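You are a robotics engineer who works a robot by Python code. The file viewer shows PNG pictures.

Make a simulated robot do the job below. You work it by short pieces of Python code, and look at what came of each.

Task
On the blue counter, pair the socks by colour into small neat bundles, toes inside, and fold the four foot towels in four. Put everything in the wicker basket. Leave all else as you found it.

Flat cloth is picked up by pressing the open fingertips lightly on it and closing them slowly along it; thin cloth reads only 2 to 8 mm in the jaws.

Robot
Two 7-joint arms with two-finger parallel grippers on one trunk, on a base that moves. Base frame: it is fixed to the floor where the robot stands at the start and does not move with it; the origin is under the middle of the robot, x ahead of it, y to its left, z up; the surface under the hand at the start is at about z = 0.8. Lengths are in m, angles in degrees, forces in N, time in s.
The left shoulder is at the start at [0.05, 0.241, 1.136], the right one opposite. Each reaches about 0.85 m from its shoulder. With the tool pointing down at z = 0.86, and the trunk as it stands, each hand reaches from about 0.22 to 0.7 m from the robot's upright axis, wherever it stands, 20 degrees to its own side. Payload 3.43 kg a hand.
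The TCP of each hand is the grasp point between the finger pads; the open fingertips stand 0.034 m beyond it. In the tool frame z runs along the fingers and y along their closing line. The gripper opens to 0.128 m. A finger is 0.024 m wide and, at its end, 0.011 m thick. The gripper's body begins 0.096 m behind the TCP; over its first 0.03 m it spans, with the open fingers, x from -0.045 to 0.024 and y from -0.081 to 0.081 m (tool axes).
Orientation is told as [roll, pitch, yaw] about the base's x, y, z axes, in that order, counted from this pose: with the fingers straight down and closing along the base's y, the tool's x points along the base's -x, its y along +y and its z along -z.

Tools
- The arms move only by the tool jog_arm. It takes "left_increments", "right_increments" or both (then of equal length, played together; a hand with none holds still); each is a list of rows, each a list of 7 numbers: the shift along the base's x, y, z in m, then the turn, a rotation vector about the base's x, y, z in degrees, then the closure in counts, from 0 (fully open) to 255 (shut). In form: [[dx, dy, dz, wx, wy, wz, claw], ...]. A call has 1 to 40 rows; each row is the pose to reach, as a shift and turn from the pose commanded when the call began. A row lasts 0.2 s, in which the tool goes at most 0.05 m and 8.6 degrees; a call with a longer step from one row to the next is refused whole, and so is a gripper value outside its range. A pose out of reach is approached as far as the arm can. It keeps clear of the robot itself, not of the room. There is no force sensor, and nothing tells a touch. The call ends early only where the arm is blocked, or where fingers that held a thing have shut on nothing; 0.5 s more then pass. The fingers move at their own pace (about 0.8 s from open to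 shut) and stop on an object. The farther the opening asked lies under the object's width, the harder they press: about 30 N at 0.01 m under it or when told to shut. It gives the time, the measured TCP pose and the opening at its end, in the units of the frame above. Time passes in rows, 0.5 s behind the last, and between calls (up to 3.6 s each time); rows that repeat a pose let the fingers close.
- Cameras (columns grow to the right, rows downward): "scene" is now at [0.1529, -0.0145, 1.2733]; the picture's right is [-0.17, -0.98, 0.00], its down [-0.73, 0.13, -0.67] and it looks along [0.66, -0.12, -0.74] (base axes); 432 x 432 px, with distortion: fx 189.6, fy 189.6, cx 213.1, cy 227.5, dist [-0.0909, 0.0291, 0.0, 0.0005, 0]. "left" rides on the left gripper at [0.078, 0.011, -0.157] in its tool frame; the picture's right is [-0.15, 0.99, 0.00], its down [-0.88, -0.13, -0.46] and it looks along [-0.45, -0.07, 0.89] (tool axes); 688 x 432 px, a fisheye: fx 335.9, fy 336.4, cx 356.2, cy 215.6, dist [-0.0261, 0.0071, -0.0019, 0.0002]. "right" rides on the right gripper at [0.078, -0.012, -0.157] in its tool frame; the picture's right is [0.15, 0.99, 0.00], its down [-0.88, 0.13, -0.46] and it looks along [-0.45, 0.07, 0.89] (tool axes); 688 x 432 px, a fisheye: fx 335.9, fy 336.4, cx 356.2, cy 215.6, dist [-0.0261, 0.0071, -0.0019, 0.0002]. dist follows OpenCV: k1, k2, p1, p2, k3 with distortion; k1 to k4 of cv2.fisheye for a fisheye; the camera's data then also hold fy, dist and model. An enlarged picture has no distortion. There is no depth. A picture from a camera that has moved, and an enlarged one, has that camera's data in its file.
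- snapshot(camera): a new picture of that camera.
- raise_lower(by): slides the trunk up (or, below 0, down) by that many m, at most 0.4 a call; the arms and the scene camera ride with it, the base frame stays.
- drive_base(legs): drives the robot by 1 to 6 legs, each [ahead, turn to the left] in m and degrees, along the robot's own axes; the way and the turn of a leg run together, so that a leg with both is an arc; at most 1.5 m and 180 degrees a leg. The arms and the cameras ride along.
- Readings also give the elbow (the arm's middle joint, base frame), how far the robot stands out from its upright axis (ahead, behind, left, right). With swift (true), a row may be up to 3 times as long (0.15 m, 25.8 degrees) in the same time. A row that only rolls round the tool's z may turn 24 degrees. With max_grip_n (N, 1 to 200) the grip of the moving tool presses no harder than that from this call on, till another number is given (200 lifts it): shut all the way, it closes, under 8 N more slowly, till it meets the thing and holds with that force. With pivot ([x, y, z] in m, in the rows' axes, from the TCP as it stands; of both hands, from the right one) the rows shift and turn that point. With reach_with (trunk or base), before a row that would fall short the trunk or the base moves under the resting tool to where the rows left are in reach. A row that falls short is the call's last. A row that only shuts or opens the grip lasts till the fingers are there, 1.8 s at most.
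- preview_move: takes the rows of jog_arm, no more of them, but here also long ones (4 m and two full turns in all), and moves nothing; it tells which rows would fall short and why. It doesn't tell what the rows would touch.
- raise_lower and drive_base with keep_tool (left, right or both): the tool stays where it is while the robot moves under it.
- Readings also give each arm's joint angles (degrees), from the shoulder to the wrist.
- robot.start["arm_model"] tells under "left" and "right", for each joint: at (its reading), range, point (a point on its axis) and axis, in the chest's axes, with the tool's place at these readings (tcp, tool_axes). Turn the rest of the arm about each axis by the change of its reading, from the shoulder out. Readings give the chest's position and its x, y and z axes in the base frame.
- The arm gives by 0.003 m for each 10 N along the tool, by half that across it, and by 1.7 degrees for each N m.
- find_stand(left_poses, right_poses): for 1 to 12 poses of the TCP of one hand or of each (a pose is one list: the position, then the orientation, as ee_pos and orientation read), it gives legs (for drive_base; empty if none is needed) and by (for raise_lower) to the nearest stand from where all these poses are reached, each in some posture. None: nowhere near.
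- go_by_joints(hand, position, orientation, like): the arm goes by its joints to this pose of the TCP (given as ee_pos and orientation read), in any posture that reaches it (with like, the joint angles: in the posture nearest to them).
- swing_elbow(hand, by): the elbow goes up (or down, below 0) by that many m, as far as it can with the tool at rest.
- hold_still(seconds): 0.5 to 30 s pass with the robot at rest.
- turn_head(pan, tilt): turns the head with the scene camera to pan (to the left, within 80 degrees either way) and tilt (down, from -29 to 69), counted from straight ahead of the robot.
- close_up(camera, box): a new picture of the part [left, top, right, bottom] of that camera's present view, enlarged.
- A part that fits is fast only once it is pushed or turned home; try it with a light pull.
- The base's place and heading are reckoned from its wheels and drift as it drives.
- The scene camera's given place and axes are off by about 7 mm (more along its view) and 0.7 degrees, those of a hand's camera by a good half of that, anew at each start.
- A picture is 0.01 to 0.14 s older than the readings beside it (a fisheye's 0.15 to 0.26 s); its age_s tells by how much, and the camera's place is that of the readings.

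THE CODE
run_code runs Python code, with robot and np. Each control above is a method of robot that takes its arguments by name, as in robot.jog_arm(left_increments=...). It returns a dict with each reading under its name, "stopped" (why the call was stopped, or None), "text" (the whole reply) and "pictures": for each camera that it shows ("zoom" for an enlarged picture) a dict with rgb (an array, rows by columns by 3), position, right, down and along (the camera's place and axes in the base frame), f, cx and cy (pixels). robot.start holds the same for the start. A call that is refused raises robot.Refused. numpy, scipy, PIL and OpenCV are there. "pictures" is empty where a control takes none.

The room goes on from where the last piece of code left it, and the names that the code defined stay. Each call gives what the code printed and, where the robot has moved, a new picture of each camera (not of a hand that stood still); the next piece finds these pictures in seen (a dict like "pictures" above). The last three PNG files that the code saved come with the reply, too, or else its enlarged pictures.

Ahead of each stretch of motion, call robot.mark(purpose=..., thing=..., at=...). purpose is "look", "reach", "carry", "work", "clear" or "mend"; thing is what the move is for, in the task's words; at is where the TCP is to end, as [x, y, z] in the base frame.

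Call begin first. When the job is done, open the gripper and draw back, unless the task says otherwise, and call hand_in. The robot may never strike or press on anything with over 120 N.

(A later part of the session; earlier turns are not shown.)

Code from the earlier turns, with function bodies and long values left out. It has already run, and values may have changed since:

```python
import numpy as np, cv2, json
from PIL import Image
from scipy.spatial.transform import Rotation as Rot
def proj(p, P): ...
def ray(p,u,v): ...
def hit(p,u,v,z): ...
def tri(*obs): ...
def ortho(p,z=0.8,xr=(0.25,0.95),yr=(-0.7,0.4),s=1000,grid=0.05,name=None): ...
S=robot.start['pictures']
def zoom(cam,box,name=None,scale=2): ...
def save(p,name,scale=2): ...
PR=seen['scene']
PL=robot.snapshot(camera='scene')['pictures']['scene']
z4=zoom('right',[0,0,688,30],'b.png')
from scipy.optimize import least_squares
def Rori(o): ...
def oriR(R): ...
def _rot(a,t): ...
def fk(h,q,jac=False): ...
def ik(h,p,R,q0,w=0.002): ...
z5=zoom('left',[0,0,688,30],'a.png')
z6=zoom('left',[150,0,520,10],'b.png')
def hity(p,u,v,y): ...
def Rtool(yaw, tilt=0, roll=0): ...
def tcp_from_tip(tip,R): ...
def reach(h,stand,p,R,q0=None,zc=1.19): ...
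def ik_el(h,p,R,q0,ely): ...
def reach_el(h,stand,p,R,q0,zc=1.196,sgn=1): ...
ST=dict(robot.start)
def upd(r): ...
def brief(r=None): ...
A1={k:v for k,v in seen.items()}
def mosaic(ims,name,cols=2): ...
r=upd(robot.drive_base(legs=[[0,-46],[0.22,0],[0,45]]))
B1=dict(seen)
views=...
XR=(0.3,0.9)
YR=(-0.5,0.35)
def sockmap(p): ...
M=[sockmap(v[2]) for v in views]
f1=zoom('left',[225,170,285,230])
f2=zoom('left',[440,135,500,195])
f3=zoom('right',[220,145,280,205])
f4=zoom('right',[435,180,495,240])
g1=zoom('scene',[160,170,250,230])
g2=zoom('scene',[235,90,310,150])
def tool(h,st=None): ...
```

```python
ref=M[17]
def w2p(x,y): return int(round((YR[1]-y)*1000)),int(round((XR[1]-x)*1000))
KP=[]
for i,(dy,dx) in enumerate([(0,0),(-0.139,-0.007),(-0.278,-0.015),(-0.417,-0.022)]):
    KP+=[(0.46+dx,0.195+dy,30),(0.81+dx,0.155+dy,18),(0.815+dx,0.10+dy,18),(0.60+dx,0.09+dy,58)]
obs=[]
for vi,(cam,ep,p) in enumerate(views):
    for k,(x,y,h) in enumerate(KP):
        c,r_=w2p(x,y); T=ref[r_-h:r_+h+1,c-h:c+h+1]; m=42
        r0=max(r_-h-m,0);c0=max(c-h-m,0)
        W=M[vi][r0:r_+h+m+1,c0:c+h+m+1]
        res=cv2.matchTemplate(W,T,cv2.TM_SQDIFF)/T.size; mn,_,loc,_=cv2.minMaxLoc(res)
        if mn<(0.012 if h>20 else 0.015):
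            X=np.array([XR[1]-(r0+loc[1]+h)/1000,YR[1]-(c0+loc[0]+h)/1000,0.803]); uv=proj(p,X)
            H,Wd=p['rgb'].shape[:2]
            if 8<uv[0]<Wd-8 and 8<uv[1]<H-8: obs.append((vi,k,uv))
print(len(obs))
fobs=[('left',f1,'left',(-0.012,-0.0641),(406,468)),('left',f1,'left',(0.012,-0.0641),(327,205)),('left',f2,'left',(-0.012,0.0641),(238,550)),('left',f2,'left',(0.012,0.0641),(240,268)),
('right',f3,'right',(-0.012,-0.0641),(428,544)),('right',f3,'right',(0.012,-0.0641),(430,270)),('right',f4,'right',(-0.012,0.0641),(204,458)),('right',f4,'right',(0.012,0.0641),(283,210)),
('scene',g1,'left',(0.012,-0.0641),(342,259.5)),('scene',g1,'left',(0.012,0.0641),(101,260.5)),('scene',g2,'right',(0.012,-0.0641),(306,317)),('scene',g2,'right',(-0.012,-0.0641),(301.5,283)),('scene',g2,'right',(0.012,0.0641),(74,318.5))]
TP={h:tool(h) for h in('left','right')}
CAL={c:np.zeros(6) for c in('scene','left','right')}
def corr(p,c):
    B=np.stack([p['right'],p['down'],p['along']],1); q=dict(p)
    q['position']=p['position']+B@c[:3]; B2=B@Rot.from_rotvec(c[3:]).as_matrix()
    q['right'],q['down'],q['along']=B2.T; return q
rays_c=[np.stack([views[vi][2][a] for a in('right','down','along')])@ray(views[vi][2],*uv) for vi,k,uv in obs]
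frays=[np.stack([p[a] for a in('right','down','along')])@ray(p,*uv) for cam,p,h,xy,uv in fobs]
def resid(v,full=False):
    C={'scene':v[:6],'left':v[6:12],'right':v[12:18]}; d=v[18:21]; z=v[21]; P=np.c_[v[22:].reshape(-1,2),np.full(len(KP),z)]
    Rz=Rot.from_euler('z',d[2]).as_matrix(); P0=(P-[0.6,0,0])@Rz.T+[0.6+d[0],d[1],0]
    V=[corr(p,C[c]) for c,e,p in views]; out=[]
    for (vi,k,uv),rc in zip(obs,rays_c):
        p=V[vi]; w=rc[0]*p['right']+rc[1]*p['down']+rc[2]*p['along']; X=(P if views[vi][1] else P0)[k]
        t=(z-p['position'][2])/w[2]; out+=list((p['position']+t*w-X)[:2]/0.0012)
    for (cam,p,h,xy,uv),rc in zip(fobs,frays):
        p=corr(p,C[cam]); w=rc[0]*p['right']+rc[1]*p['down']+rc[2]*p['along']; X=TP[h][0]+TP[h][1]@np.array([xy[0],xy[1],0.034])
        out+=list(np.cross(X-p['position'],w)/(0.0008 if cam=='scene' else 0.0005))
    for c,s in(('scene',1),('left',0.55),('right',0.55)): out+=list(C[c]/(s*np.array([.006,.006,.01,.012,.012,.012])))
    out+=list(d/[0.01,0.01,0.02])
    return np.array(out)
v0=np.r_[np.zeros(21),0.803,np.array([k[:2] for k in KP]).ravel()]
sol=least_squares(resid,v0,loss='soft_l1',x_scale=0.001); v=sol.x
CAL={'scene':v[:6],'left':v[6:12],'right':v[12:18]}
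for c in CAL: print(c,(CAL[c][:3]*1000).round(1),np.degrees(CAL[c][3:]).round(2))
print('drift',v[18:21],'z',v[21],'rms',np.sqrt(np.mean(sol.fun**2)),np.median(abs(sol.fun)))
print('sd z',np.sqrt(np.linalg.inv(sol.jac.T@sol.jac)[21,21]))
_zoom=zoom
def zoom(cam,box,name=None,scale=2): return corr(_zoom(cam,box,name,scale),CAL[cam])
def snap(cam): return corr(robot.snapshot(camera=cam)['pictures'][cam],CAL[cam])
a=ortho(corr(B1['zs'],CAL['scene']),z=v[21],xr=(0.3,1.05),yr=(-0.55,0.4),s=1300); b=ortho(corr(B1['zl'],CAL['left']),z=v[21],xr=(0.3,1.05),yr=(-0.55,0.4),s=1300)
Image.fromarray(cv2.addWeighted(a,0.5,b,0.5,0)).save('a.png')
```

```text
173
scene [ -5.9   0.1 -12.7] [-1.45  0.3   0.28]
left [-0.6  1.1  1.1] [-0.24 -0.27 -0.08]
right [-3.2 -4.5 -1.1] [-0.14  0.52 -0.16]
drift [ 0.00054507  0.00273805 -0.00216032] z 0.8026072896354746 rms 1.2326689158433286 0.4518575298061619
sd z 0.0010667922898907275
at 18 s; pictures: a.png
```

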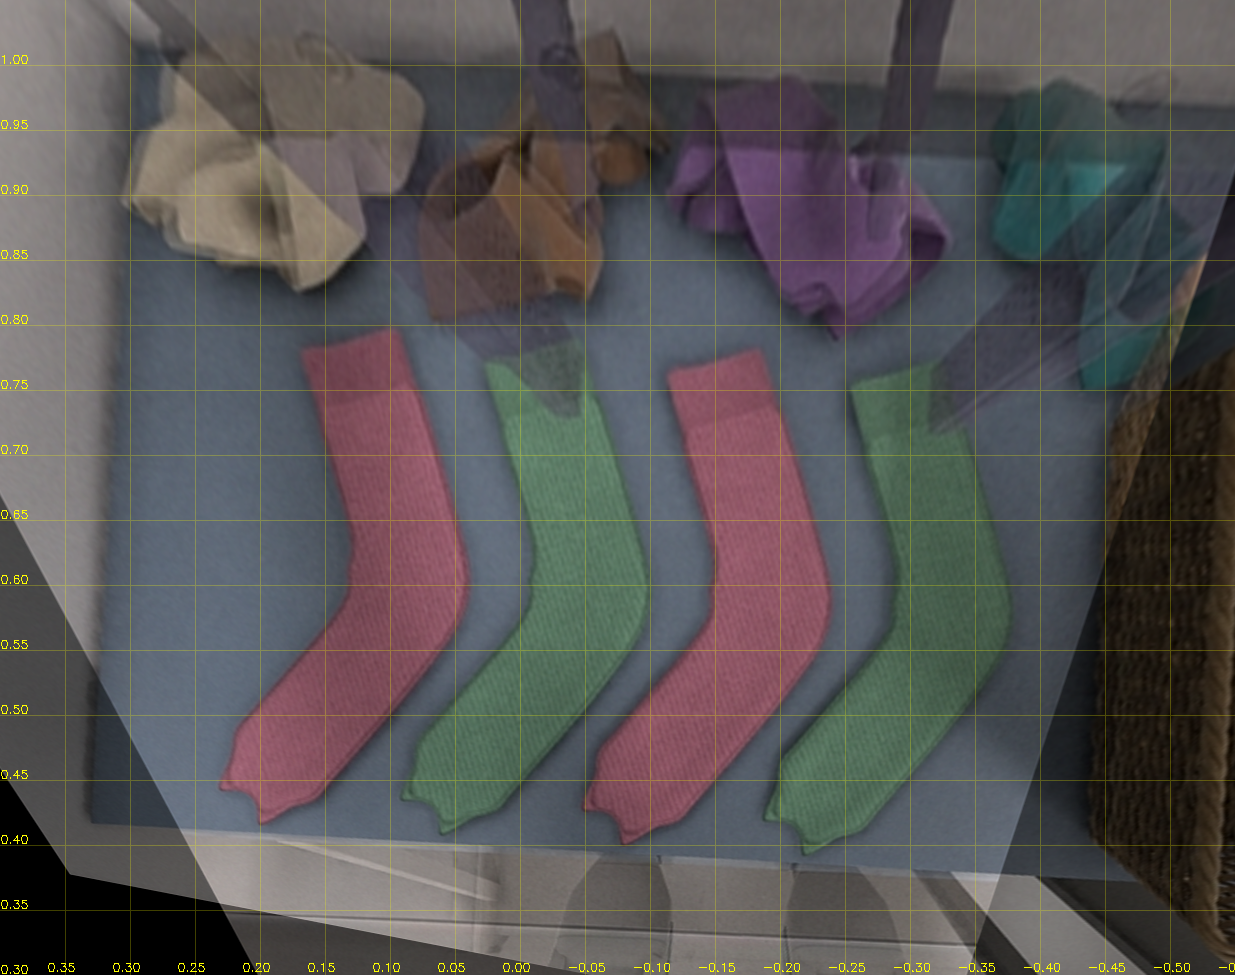

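```python
from scipy.interpolate import PchipInterpolator
from scipy.spatial.transform import Slerp
ZT=0.800
CMD={}
def sync(hands=('left','right')):
    for h in hands:
        p,R=tool(h); o=CMD[h]['o'] if h in CMD else 0.128
        CMD[h]=dict(p=p,R=R,o=o)
sync()
def tip_of(h): return CMD[h]['p']+0.034*CMD[h]['R'][:,2]
def low(pt,R):
    # tip centre such that the lowest edge of the fingertip is at pt
    s=np.clip(R[2,0]/0.15,-1,1); return np.asarray(pt,float)+0.012*s*R[:,0]
def claw(o): return float(np.clip(round(255*(1-o/0.1282)),0,255))
def track(h,wps,N):
    # wps: (row, tip, R, opening); None keeps the last value
    t=[0];P=[tip_of(h)];Rs=[CMD[h]['R']];O=[CMD[h]['o']]
    for w in wps:
        t.append(w[0]);P.append(P[-1] if w[1] is None else np.asarray(w[1],float));Rs.append(Rs[-1] if w[2] is None else w[2]);O.append(O[-1] if w[3] is None else w[3])
    if t[-1]<N: t.append(N);P.append(P[-1]);Rs.append(Rs[-1]);O.append(O[-1])
    ts=np.arange(1,N+1)
    tt=np.r_[-1,t,t[-1]+1]
    Pi=PchipInterpolator(tt,np.vstack([P[0],P,P[-1]]))(ts)
    Ri=Slerp(t,Rot.from_matrix(np.array(Rs)))(ts).as_matrix()
    Oi=np.interp(ts,t,O)
    return [(Pi[i]-0.034*Ri[i][:,2],Ri[i],Oi[i]) for i in range(N)]
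def rows_of(h,tr):
    c=CMD[h]; rows=[[*map(float,p-c['p']),*map(float,np.degrees(Rot.from_matrix(R@c['R'].T).as_rotvec())),claw(o)] for p,R,o in tr]
    ps=[c['p']]+[x[0] for x in tr]; Rs=[c['R']]+[x[1] for x in tr]
    dp=max(np.linalg.norm(a-b) for a,b in zip(ps,ps[1:])); dr=max(np.degrees(Rot.from_matrix(a@b.T).magnitude()) for a,b in zip(Rs,Rs[1:]))
    return rows,dp,dr
def move(L=None,R=None,dry=False,quiet=False,**kw):
    N=max(w[-1][0] for w in(L,R) if w); args={}; trs={}
    for h,w in(('left',L),('right',R)):
        if w:
            trs[h]=track(h,w,N); rows,dp,dr=rows_of(h,trs[h]); args[h+'_increments']=rows
            if dry or dp>0.05 or dr>8.6: print(h,'rows',N,'max step %.3f m %.1f deg'%(dp,dr))
    pv=robot.preview_move(**args)
    if dry or 'every row is in reach' not in pv['text']:
        print('preview:',pv['text'])
        if dry: return pv
        raise RuntimeError('not in reach')
    r=upd(robot.jog_arm(**args,**kw))
    for h in trs: CMD[h]=dict(p=trs[h][-1][0],R=trs[h][-1][1],o=trs[h][-1][2])
    if r['stopped']: print('STOPPED',r['text'])
    if not quiet or r['stopped']:
        for h in trs:
            p,Rm=tool(h); print(h,'tip',(p+0.034*Rm[:,2]).round(4),'err mm',((p-CMD[h]['p'])*1000).round(1),'%.1f deg'%np.degrees(Rot.from_matrix(Rm@CMD[h]['R'].T).magnitude()),'open',r[h+'_opening'],'elbow',r[h+'_elbow'],'q',np.round(r[h+'_joint angles']).astype(int).tolist())
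        print('t',r['time_s'],'chest',r['chest position'])
    if r['stopped']: raise RuntimeError('stopped')
    return r
RLc=Rtool(8,22); RRt=Rtool(88,45)
cuff=np.array([0.76,0.124,ZT]); toe=np.array([0.472,0.183,ZT]); up=np.array([0,0,1.])
Lw=[(9,low(cuff,RLc)+[-0.02,-0.02,0.09],RLc,0.05),(15,low(cuff,RLc)+0.03*up,None,None)]
Rw=[(7,[0.66,-0.33,1.03],Rtool(25,25),0.09),(14,[0.51,-0.14,0.93],Rtool(68,35),0.05),(20,low(toe,RRt)+[0,-0.04,0.06],RRt,None),(23,low(toe,RRt)+0.03*up,None,None)]
move(Lw,Rw,dry=True)
```

```text
left rows 23 max step 0.047 m 2.7 deg
right rows 23 max step 0.060 m 6.3 deg
preview: right hand would fall short: row 22, 23 (row 22: the arm would meet the robot's body; short by 0.014 m and 0.0 degrees; no clear posture reaches the last pose from here; it does with the tool turned by [15.0, -1.0, 0.0] degrees about the base axes; with reach_with the robot looks for a place from which the rows are in reach)
at 18 s; pictures: scene
```

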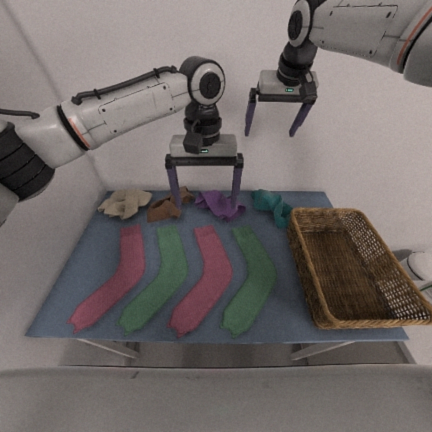

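```python
def pv1(h,poses):
    c=CMD[h]; rows=[[*map(float,(np.asarray(t)-0.034*R[:,2])-c['p']),*map(float,np.degrees(Rot.from_matrix(R@c['R'].T).as_rotvec())),claw(c['o'])] for t,R in poses]
    return robot.preview_move(**{h+'_increments':rows})['text']
for yaw,tilt,pt in[(88,50,(0.472,0.183)),(88,54,(0.472,0.183)),(97,50,(0.472,0.183)),(105,50,(0.472,0.183)),(88,50,(0.472,0.175)),(97,48,(0.472,0.175)),(97,45,(0.475,0.17))]:
    R=Rtool(yaw,tilt); p=low([*pt,ZT],R)
    print(yaw,tilt,pt,pv1('right',[([0.66,-0.33,1.03],Rtool(25,25)),([0.51,-0.14,0.93],Rtool(68,35)),(p+0.03*up,R),(p,R),(p+[0.025,0,0],R),(p+[0.025,0,0.05],R),(p+[0.025,-0.04,0.12],R)])[:170])
```

```text
88 50 (0.472, 0.183) right hand would fall short: row 3, 4, 5, 6 (row 3: the arm would meet the robot's body; short by 0.012 m and 1.0 degrees; another posture of the arm reaches the last pos
88 54 (0.472, 0.183) right hand would fall short: row 5, 6 (row 5: the arm would meet the robot's body; short by 0.012 m and 0.0 degrees; another posture of the arm reaches the last pose; wit
97 50 (0.472, 0.183) right hand would fall short: row 3, 4, 5, 6 (row 3: the arm would meet the robot's body; short by 0.012 m and 1.0 degrees; another posture of the arm reaches the last pos
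105 50 (0.472, 0.183) right hand would fall short: row 3, 4, 5, 6 (row 3: the arm would meet the robot's body; short by 0.018 m and 2.0 degrees; another posture of the arm reaches the last pos
88 50 (0.472, 0.175) right hand would fall short: row 4, 5 (row 4: the arm would meet the robot's body; short by 0.008 m and 0.0 degrees; another posture of the arm reaches the last pose; wit
97 48 (0.472, 0.175) right hand would fall short: row 3, 4, 5, 6 (row 3: the arm would meet the robot's body; short by 0.022 m and 2.0 degrees; another posture of the arm reaches the last pos
97 45 (0.475, 0.17) right hand would fall short: row 3, 4, 5, 6 (row 3: the arm would meet the robot's body; short by 0.021 m and 2.0 degrees; another posture of the arm reaches the last pos
at 18 s; pictures: scene
```

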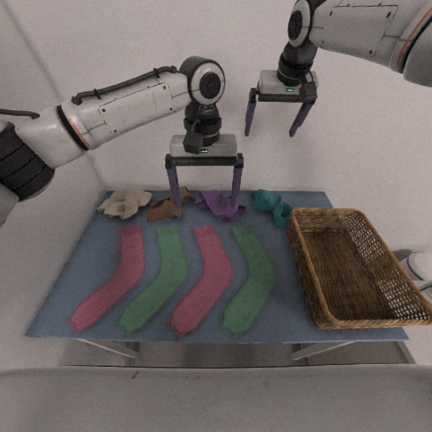

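```python
robot.mark(purpose='reach',thing='left pink sock',at=[0.472,0.16,0.86])
r=upd(robot.drive_base(legs=[[0,14]])); brief(); sync()
def omap(cam='scene',box=None,z=0.803,xr=(0.35,0.85),yr=(-0.45,0.3),s=1800,name='a.png',p=None):
    if p is None:
        if box is None:
            q=snap(cam); uv=proj(q,np.array([[x,y,z] for x in xr for y in yr])); H,W=q['rgb'].shape[:2]
            box=[max(0,uv[:,0].min()),max(0,uv[:,1].min()),min(W,uv[:,0].max()),min(H,uv[:,1].max())]
        p=zoom(cam,[int(b) for b in box])
    ortho(p,z=z,xr=xr,yr=yr,s=s,name=name); return p
p=omap()
Lw=[(9,low(cuff,RLc)+[-0.02,-0.02,0.09],RLc,0.05),(15,low(cuff,RLc)+0.03*up,None,None)]
Rw=[(8,[0.68,-0.24,1.03],Rtool(35,27),0.09),(15,[0.52,-0.08,0.93],Rtool(70,37),0.05),(21,low(toe,RRt)+[0,-0.04,0.06],RRt,None),(24,low(toe,RRt)+0.03*up,None,None)]
move(Lw,Rw,dry=True)
```

```text
t 19.6 stopped None | base [0.1611, -0.1663, 11.7] chest [0.1601, -0.165, 1.1955]
left [0.6525, -0.0394, 1.0393] [0.0, 0.1, 11.8] open 0.1282 elbow [0.453, 0.18, 1.224] q [94.7, 10.3, -82.0, 73.1, 92.0, -99.8, 63.3]
right [0.9, -0.1842, 1.1293] [0.1, -24.9, 11.9] open 0.1282 elbow [0.544, -0.354, 1.313] q [114.3, 7.4, -124.8, 35.1, 119.5, -70.3, 22.5]
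left rows 24 max step 0.031 m 2.5 deg
right rows 24 max step 0.047 m 5.2 deg
preview: every row is in reach
at 20 s; pictures: scene, right, left, a.png
```

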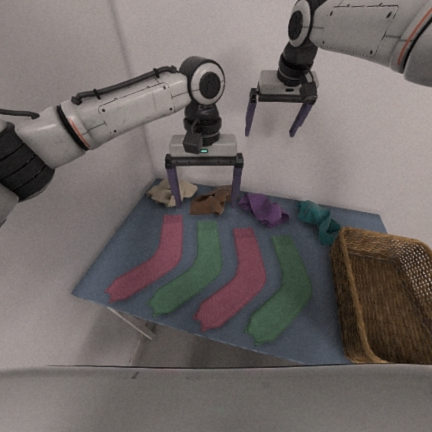

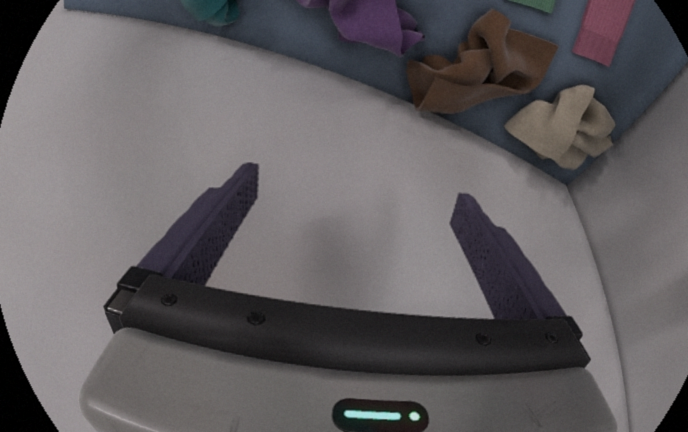

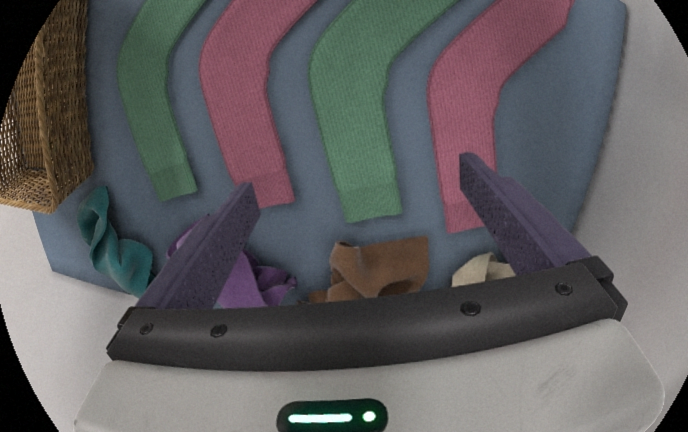

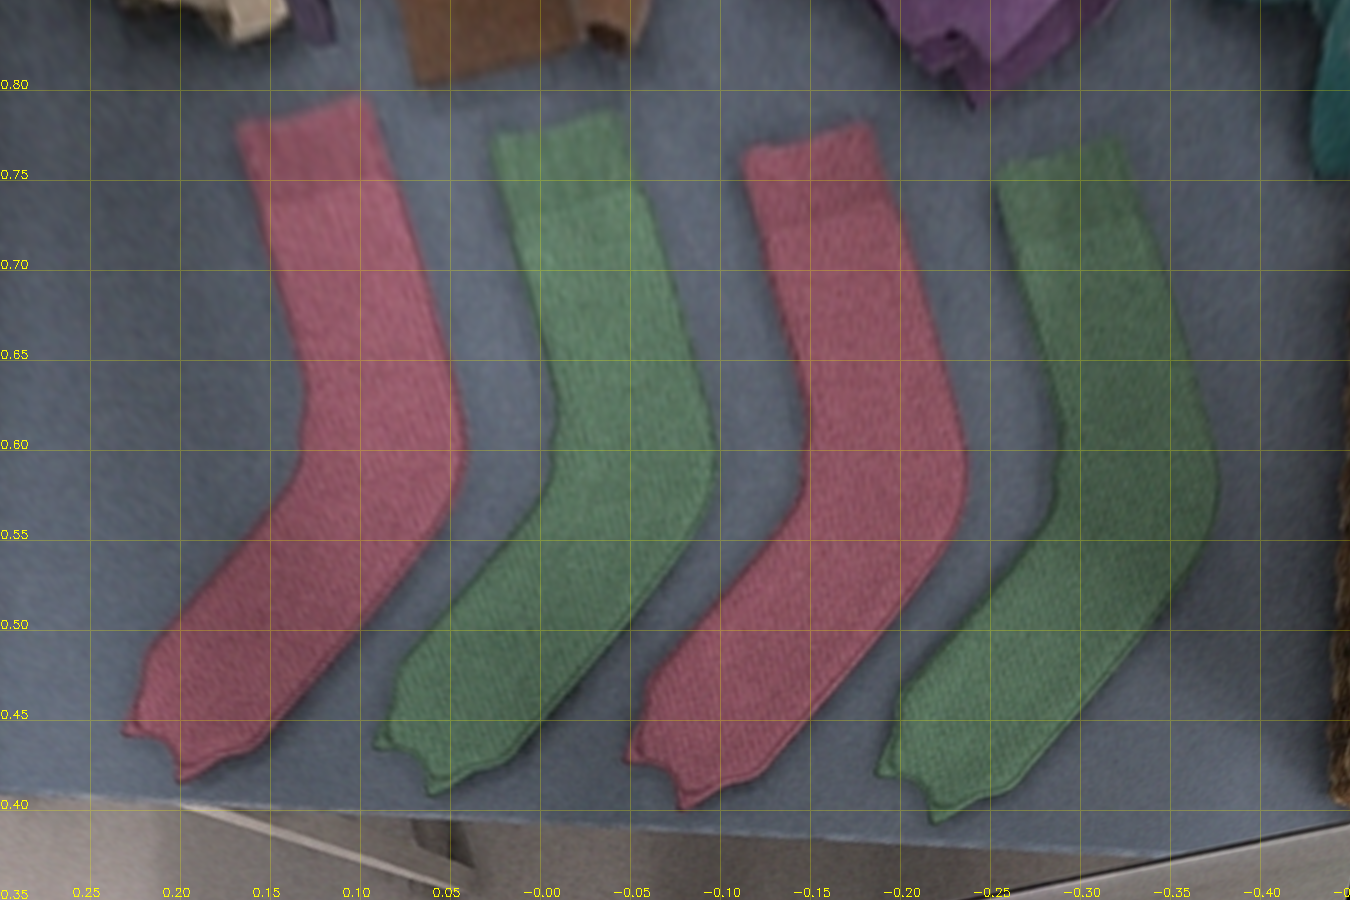

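```python
d=np.array([-0.016,-0.281,0])
print(pv1('left',[(low(cuff,RLc),RLc),(cuff+[0,-0.1,0.13],RLc),(cuff+d+[0,-0.1,0.11],Rtool(5,22,-22)),(low(cuff,RLc)+d,Rtool(8,22,-8))]))
print(pv1('right',[([0.68,-0.24,1.03],Rtool(35,27)),([0.52,-0.08,0.93],Rtool(70,37)),(low(toe,RRt),RRt),(low(toe,RRt)+[0.025,0,0],RRt),(toe+[0.025,-0.1,0.13],RRt),(toe+d+[0.025,-0.1,0.11],RRt),(low(toe,RRt)+d+[0.025,0,0],RRt)]))
robot.mark(purpose='reach',thing='left pink sock',at=(low(toe,RRt)-0.034*RRt[:,2]).tolist())
Lw=[(10,low(cuff,RLc)+[-0.02,-0.02,0.10],RLc,0.05),(20,low(cuff,RLc)+0.02*up,None,None),(25,low(cuff,RLc)+0.002*up,None,None)]
Rw=[(8,[0.68,-0.24,1.03],Rtool(35,27),0.09),(15,[0.52,-0.08,0.93],Rtool(70,37),0.05),(21,low(toe,RRt)+[0,-0.015,0.035],RRt,None),(25,low(toe,RRt)+0.002*up,None,None)]
move(Lw,Rw)
```

```text
every row is in reach
every row is in reach
right rows 25 max step 0.058 m 5.2 deg
Traceback (most recent call last):
  File "code24", line 8, in <module>
    move(Lw,Rw)
    ~~~~^^^^^^^
  File "code21", line 44, in move
    r=upd(robot.jog_arm(**args,**kw))
          ~~~~~~~~~~~~~^^^^^^^^^^^^^
Refused: row 17 steps farther than a row can; nothing moved
at 20 s; pictures: scene
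```

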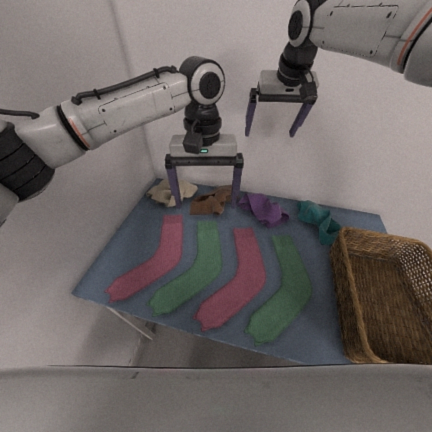

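```python
Lw=[(11,low(cuff,RLc)+[-0.02,-0.02,0.10],RLc,0.05),(22,low(cuff,RLc)+0.02*up,None,None),(27,low(cuff,RLc)+0.002*up,None,None)]
Rw=[(8,[0.68,-0.22,1.03],Rtool(35,27),0.09),(15,[0.53,-0.05,0.93],Rtool(70,37),0.05),(23,low(toe,RRt)+[0,-0.015,0.035],RRt,None),(27,low(toe,RRt)+0.002*up,None,None)]
move(Lw,Rw)
def tipzoom(h,half=90,name=None):
    q=snap(h); p,R=tool(h); u,v=proj(q,p+0.034*R[:,2]); return zoom(h,[int(u-half),int(max(0,v-half)),int(u+half),int(v+half)],name)
mosaic([tipzoom('left'),tipzoom('right')],'a.png')
```

```text
left tip [0.7703 0.1264 0.8069] err mm [-0.8  1.   0.4] 0.3 deg open 0.05 elbow [0.41, 0.251, 1.121] q [75, 25, -91, 68, 65, -62, 45]
right tip [0.4716 0.1917 0.8111] err mm [-0.6  0.1  0.6] 0.3 deg open 0.05 elbow [0.533, -0.25, 1.154] q [84, -12, -121, 83, 44, -22, 56]
t 25.3 chest [0.1599, -0.1643, 1.1943]
at 25 s; pictures: scene, right, left, a.png
```

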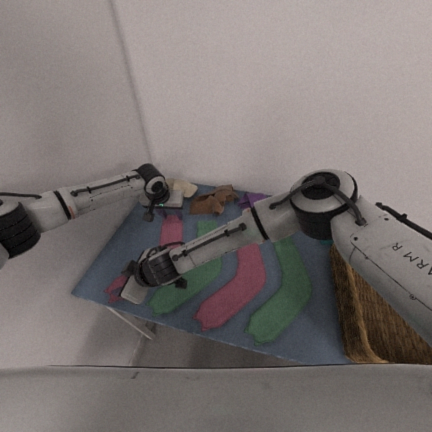

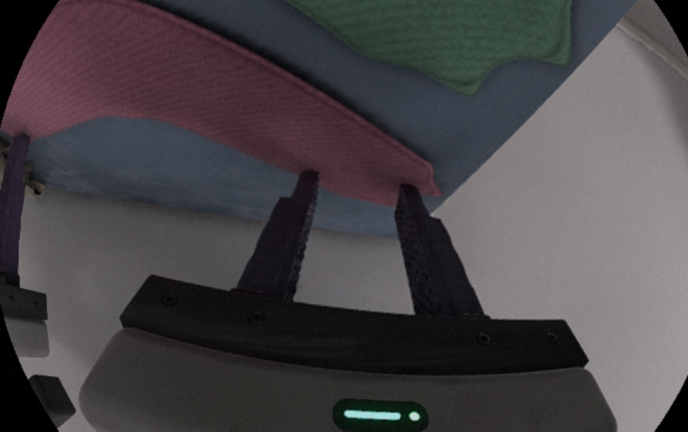

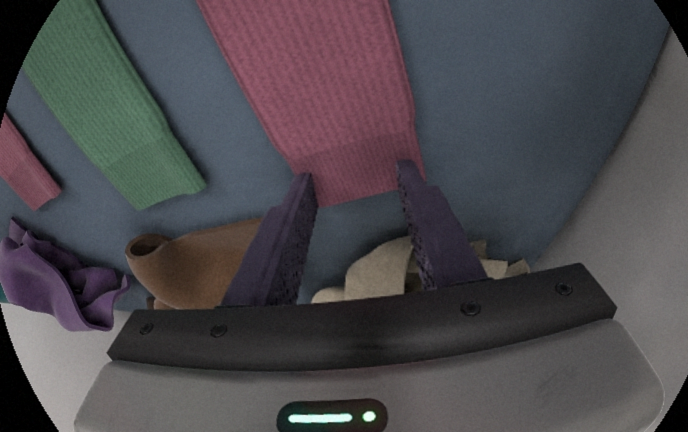

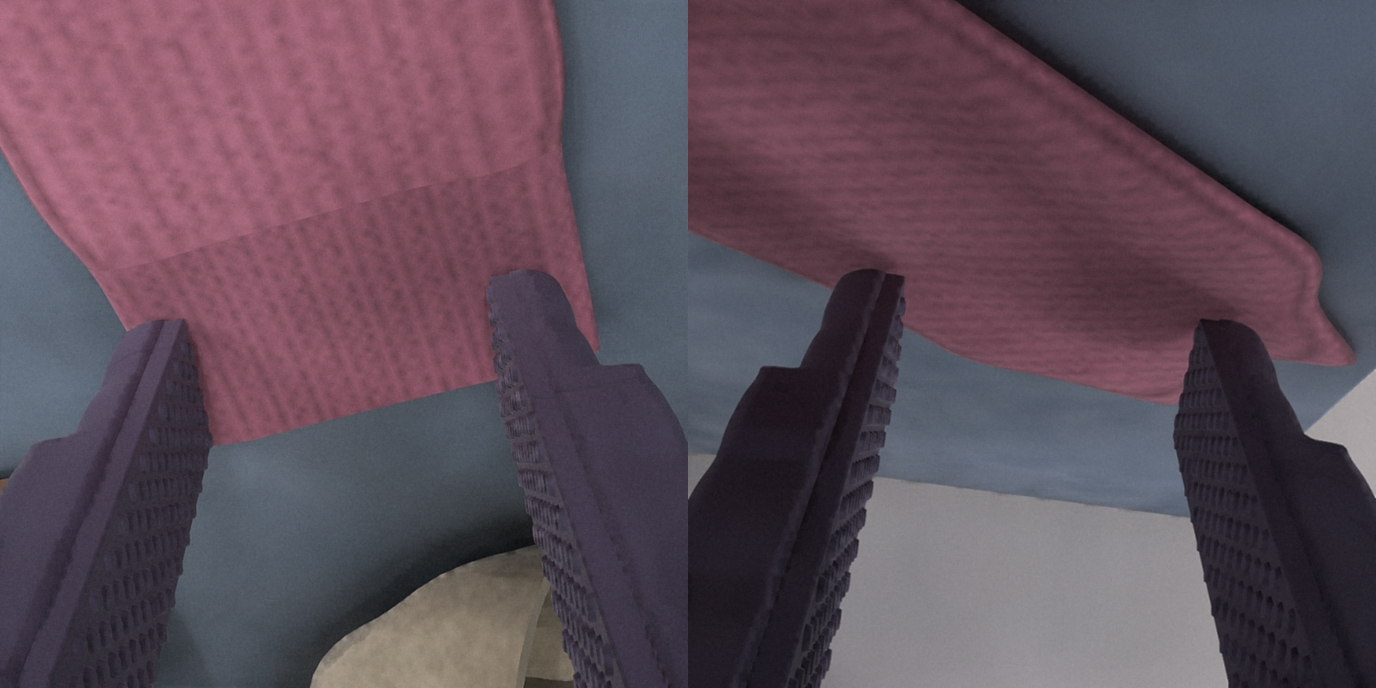

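```python
robot.mark(purpose='reach',thing='left pink sock',at=(low(toe,RRt)-0.034*RRt[:,2]+[0.023,0,0]).tolist())
pl=low(cuff,RLc)-0.0005*up; pr_=low(toe,RRt)-0.0005*up
move([(2,pl,None,None)],[(2,pr_,None,None)])
move([(8,None,None,0.0),(10,None,None,0)],[(1,pr_+[0.001,0,0],None,0.0437),(8,pr_+[0.022,0,0],None,0.0),(10,None,None,0)])
mosaic([tipzoom('left'),tipzoom('right')],'a.png')
```

```text
left tip [0.771  0.1269 0.8064] err mm [-0.1  1.4  2.4] 0.2 deg open 0.05 elbow [0.41, 0.25, 1.121] q [75, 25, -91, 67, 65, -62, 45]
right tip [0.4718 0.1922 0.8105] err mm [-0.6  0.6  2.5] 0.1 deg open 0.05 elbow [0.532, -0.249, 1.154] q [84, -12, -121, 83, 44, -22, 56]
t 26.2 chest [0.1595, -0.1646, 1.1943]
left tip [0.771  0.1261 0.8064] err mm [-0.1  0.5  2.4] 0.1 deg open 0.004 elbow [0.411, 0.249, 1.121] q [75, 25, -91, 67, 65, -62, 45]
right tip [0.4922 0.1931 0.8107] err mm [-2.   1.3  2.4] 0.8 deg open 0.0036 elbow [0.533, -0.249, 1.161] q [86, -12, -123, 80, 48, -18, 54]
t 33.1 chest [0.1593, -0.1646, 1.1943]
at 33 s; pictures: scene, right, left, a.png
```

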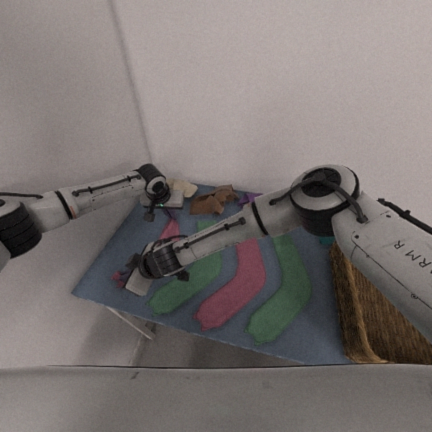

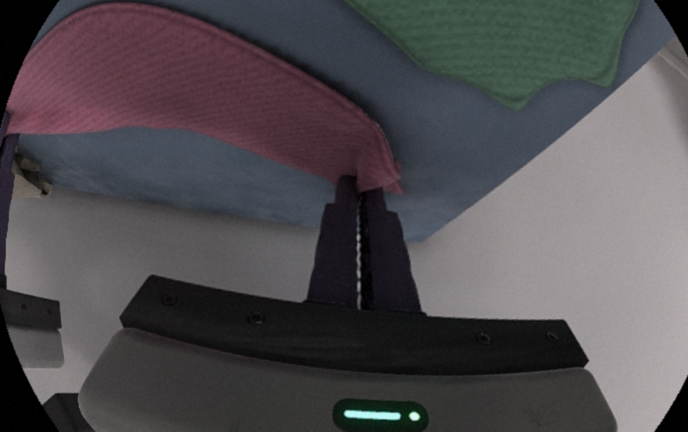

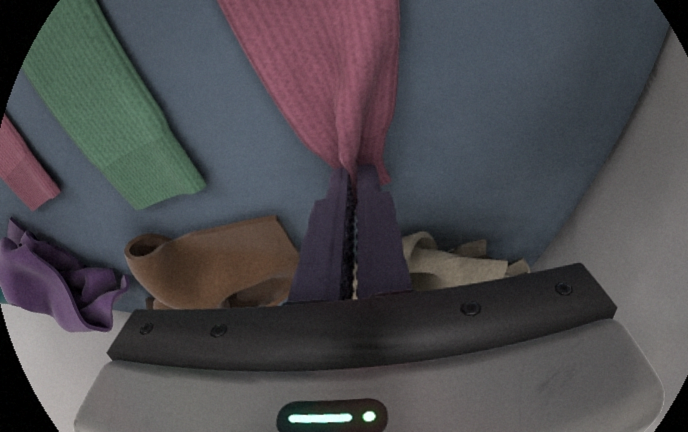

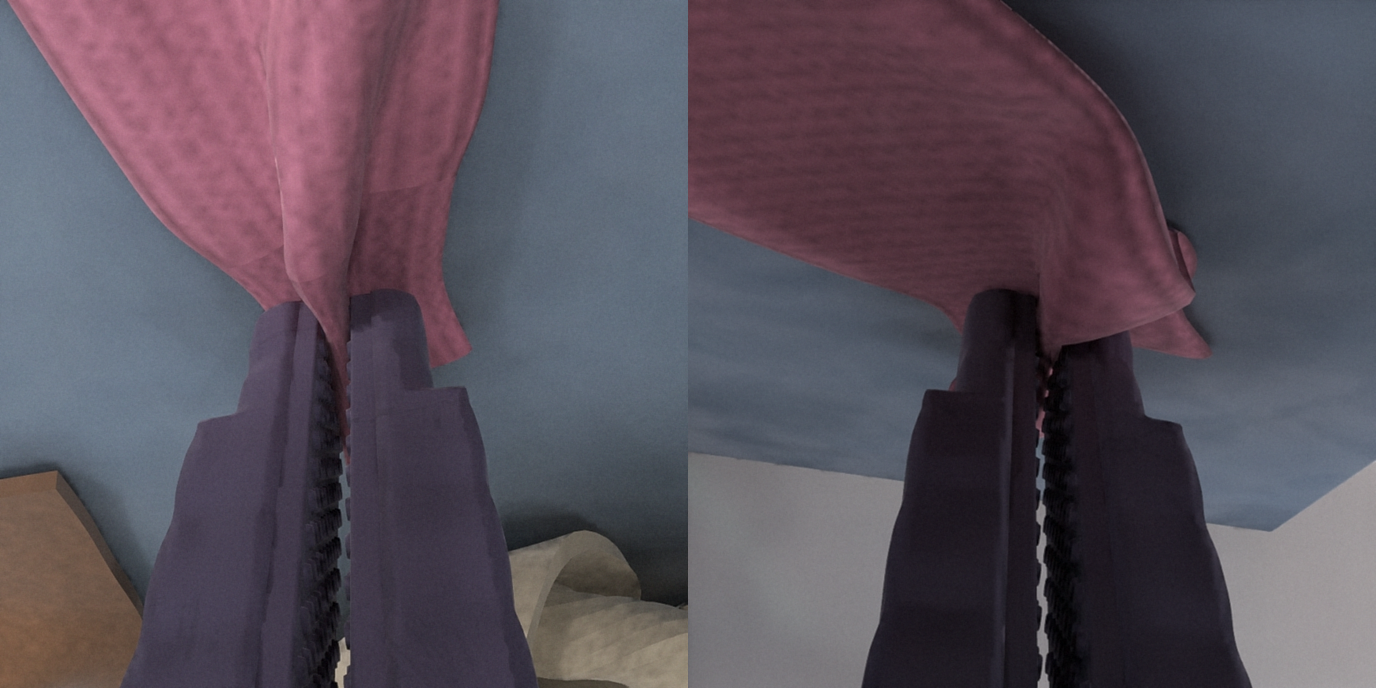

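```python
L0=tip_of('left')+0.002*up; R0p=tip_of('right')+0.002*up
robot.mark(purpose='carry',thing='left pink sock onto the other pink sock',at=(R0p+d+[0,-0.09,0.12]-0.034*RRt[:,2]).tolist())
path=[(5,np.array([0,-0.025,0.085])),(9,np.array([-0.005,-0.12,0.14])),(18,d+[0,-0.09,0.125])]
RLo=Rtool(5,22,-22)
move([(n,L0+o,(RLc if n<9 else RLo if n==18 else Rtool(7,22,-6)),None) for n,o in path],[(n,R0p+o,None,None) for n,o in path])
zoom('right',[0,0,688,30],'a.png',1); zoom('left',[0,0,688,30],'b.png',1)
```

```text
left tip [ 0.7549 -0.2449  0.9312] err mm [-0.2  0.6  0.1] 0.3 deg open 0.0036 elbow [0.467, 0.083, 1.154] q [82, -8, -84, 62, 68, -63, 69]
right tip [ 0.48   -0.1781  0.9348] err mm [ 1.7  1.4 -0.1] 0.2 deg open 0.0036 elbow [0.437, -0.636, 1.259] q [124, 65, -147, 144, 81, -20, -4]
t 37.3 chest [0.16, -0.1642, 1.1953]
at 37 s; pictures: scene, right, left, a.png, b.png
```

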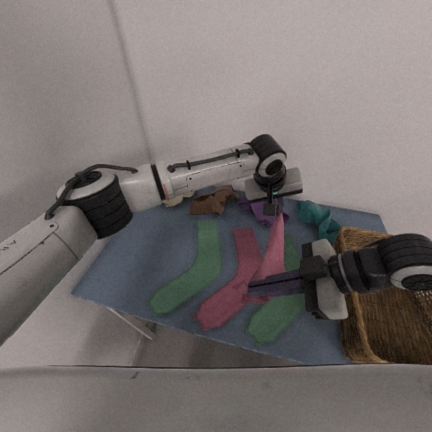

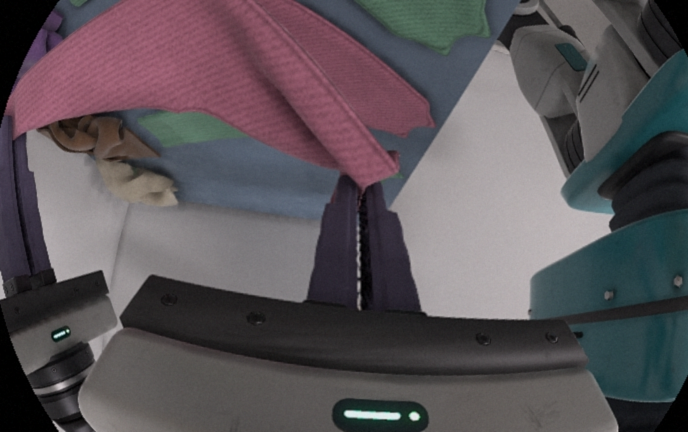

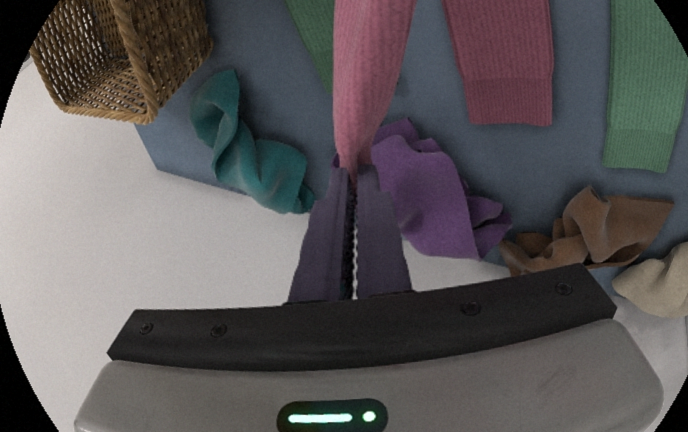

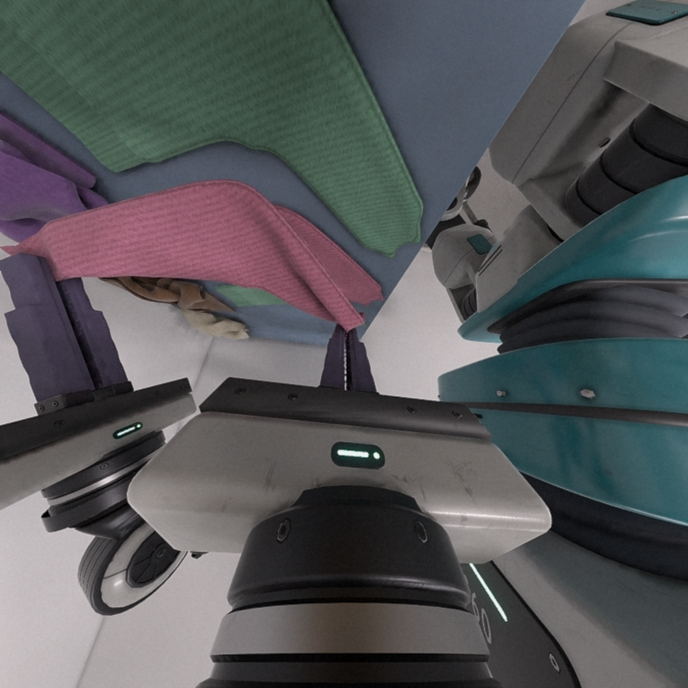

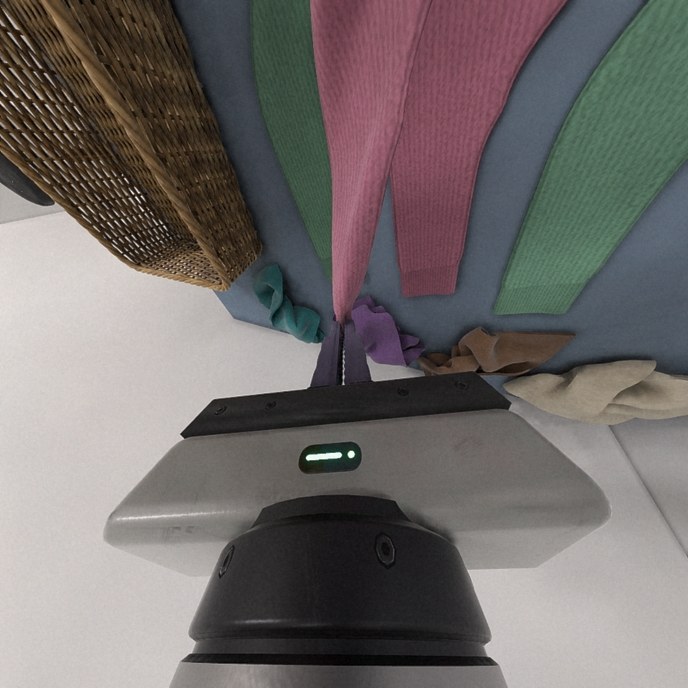

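```python
a=zoom('scene',[195,195,325,335],'a.png'); b=zoom('right',[60,0,420,120],'b.png',1); c=zoom('left',[200,0,520,40],'c.png',1)
for uv in[(235,182)]:
    pw=zoom('right',[0,0,688,30])
    for y in(-0.19,-0.21,-0.23,-0.25):
        X=hity(pw,*uv,y); print(X.round(3),(proj(a,X)*2).round(0),proj(c,X).round(0))
```

```text
[ 0.681 -0.19   0.703] [348. 416.] [587. 270.]
[ 0.66  -0.21   0.737] [387. 424.] [548. 226.]
[ 0.638 -0.23   0.772] [430. 434.] [497. 167.]
[ 0.617 -0.25   0.806] [480. 445.] [427.  87.]
at 37 s; pictures: a.png, b.png, c.png
```

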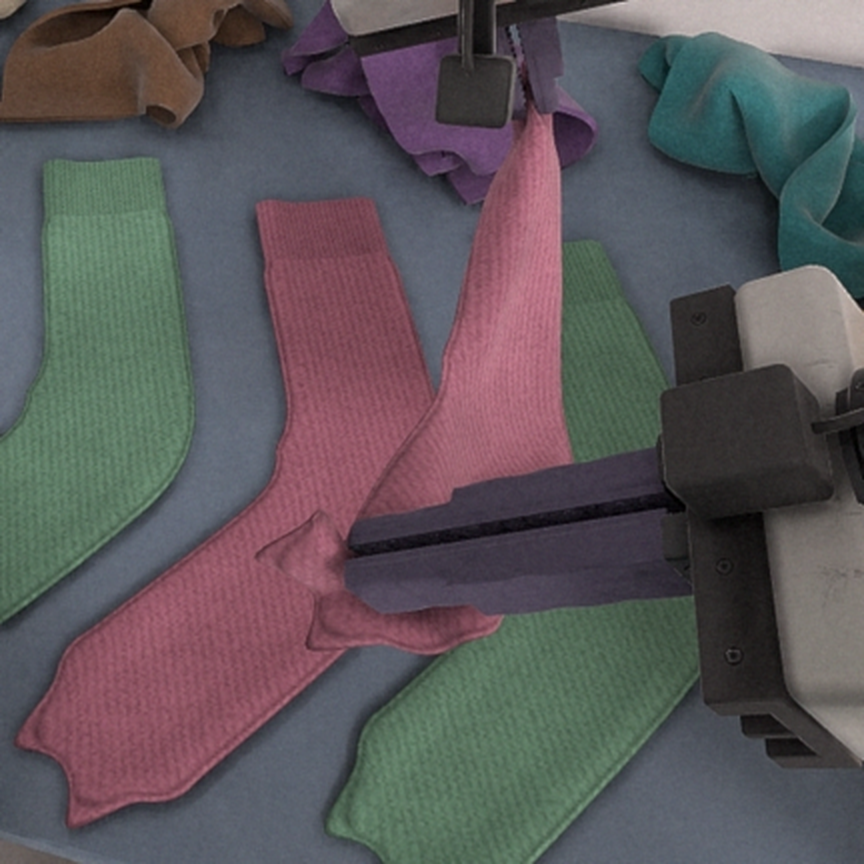

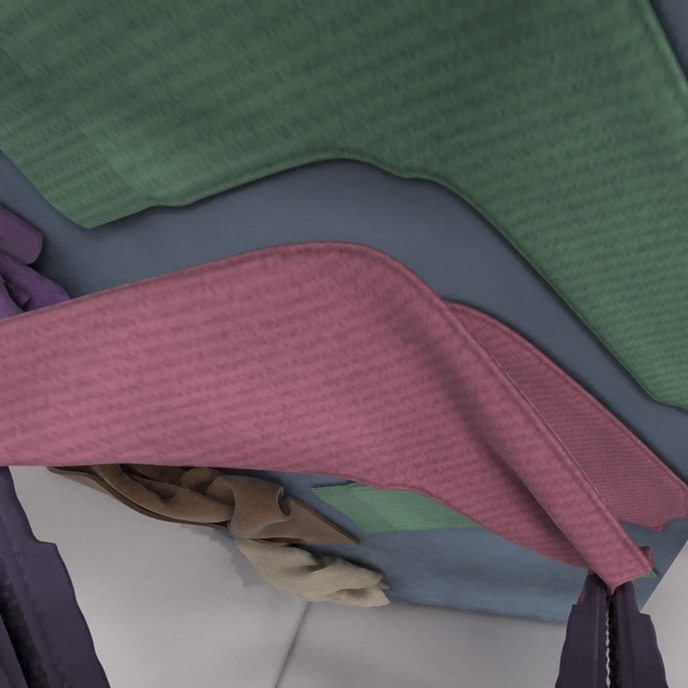

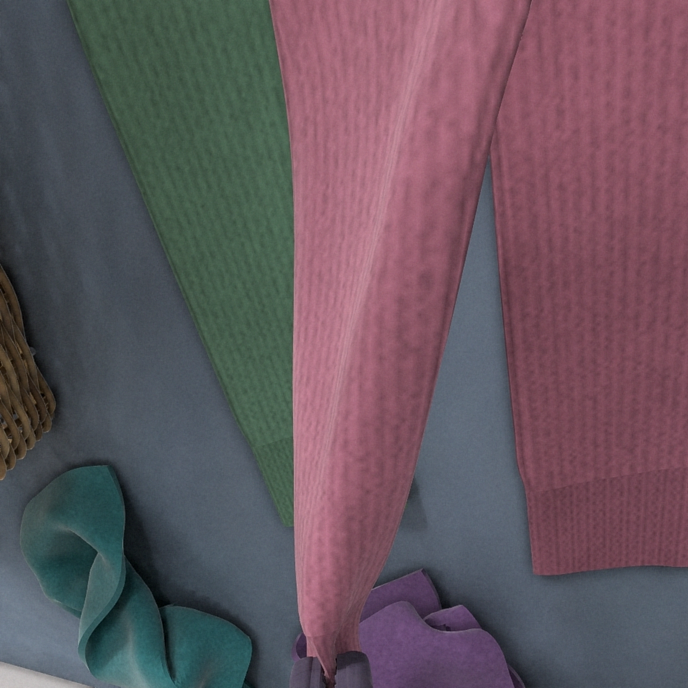

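```python
robot.mark(purpose='carry',thing='left pink sock onto the other pink sock',at=(R0p+d-0.034*RRt[:,2]).tolist())
RLp=Rtool(8,22,0)
print(pv1('left',[(L0+d,RLp)]))
dz=0.002*up
move([(4,L0+d+[0,-0.05,0.07],Rtool(6,22,-14),None),(9,L0+d+[0,-0.005,0.015],RLp,None),(11,L0+d+dz,None,None),(12,None,None,None),(17,None,None,0.052),(18,None,None,None),(23,L0+d+[-0.02,0,0.07],None,None)],
     [(4,R0p+d+[0,-0.05,0.07],None,None),(9,R0p+d+[0,-0.005,0.015],None,None),(11,R0p+d+dz,None,None),(12,None,None,None),(17,R0p+d+dz+[-0.022,0,0],None,0.052),(18,None,None,None),(23,R0p+d+[-0.022,-0.04,0.07],None,None)])
a=zoom('scene',[175,205,315,345],'a.png')
```

```text
every row is in reach
left tip [ 0.7349 -0.1543  0.8758] err mm [-0.1  1.2 -0.2] 0.1 deg open 0.0518 elbow [0.468, 0.08, 1.157] q [83, -8, -94, 63, 64, -77, 71]
right tip [ 0.4564 -0.1282  0.8808] err mm [0.  1.2 0.8] 0.2 deg open 0.0515 elbow [0.484, -0.602, 1.169] q [85, 58, -118, 142, 43, -30, 25]
t 42.5 chest [0.16, -0.1641, 1.1954]
at 42 s; pictures: scene, right, left, a.png
```

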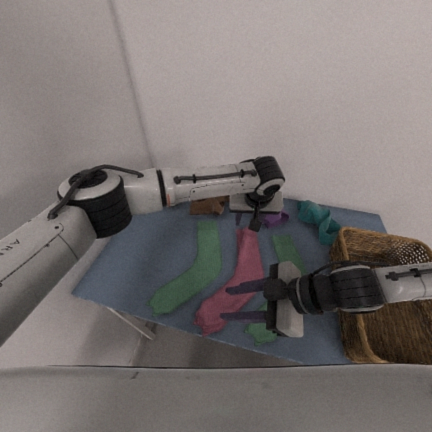

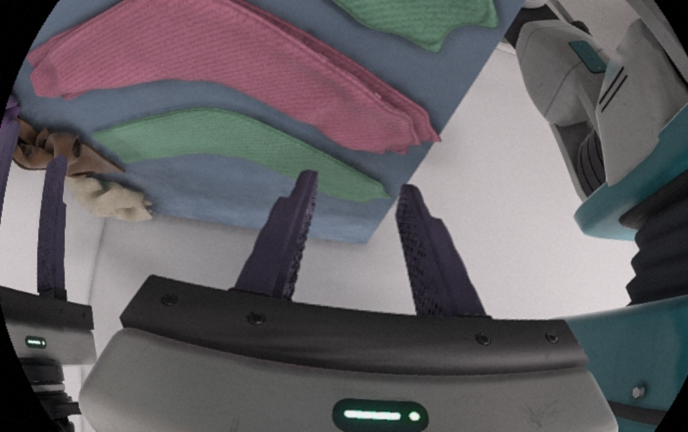

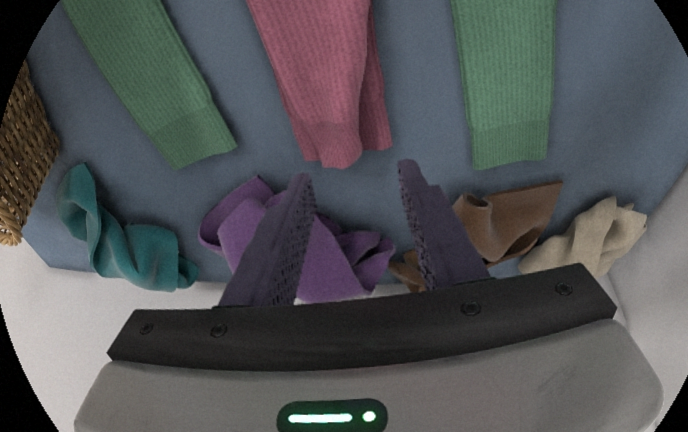

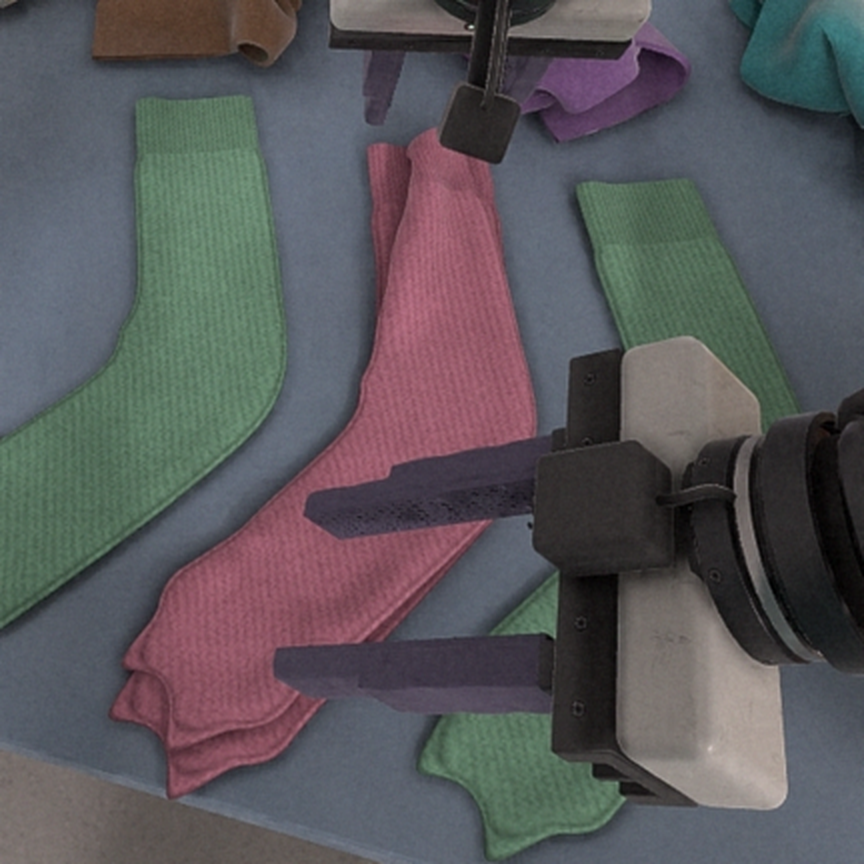

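```python
RLg=Rtool(-45,42); RRg=Rtool(80,15)
cg=np.array([0.733,-0.298,ZT]); tg=np.array([0.447,-0.238,ZT]); dg=np.array([0.016,0.279,0])
aL=-0.018*RLg[:,1]; aR=-0.02*RRg[:,1]
print(aL,aR)
pl=low(cg,RLg); pr_=low(tg,RRg)
print(pv1('left',[(pl+0.04*up,RLg),(pl,RLg),(pl+aL,RLg),(pl+aL+0.12*up,RLg),(pl+aL+dg+[0,-0.09,0.12],RLg),(pl+aL+dg,RLg),(pl+dg,RLg)]))
print(pv1('right',[(pr_+0.04*up,RRg),(pr_,RRg),(pr_+aR,RRg),(pr_+aR+0.12*up,RRg),(pr_+aR+dg+[0,-0.09,0.12],RRg),(pr_+aR+dg,RRg),(pr_+dg,RRg)]))
zoom('left',[270,60,430,200],'a.png',1)
```

```text
[-0.01272792 -0.01272792 -0.        ] [ 0.01969616 -0.00347296 -0.        ]
every row is in reach
right hand would fall short: row 1, 4 (row 1: joint 4 at its end (1 is at the shoulder); short by 0.055 m and 20.0 degrees; another posture of the arm reaches the last pose; with reach_with the robot looks for a place from which the rows are in reach)
at 42 s; pictures: scene, a.png
```

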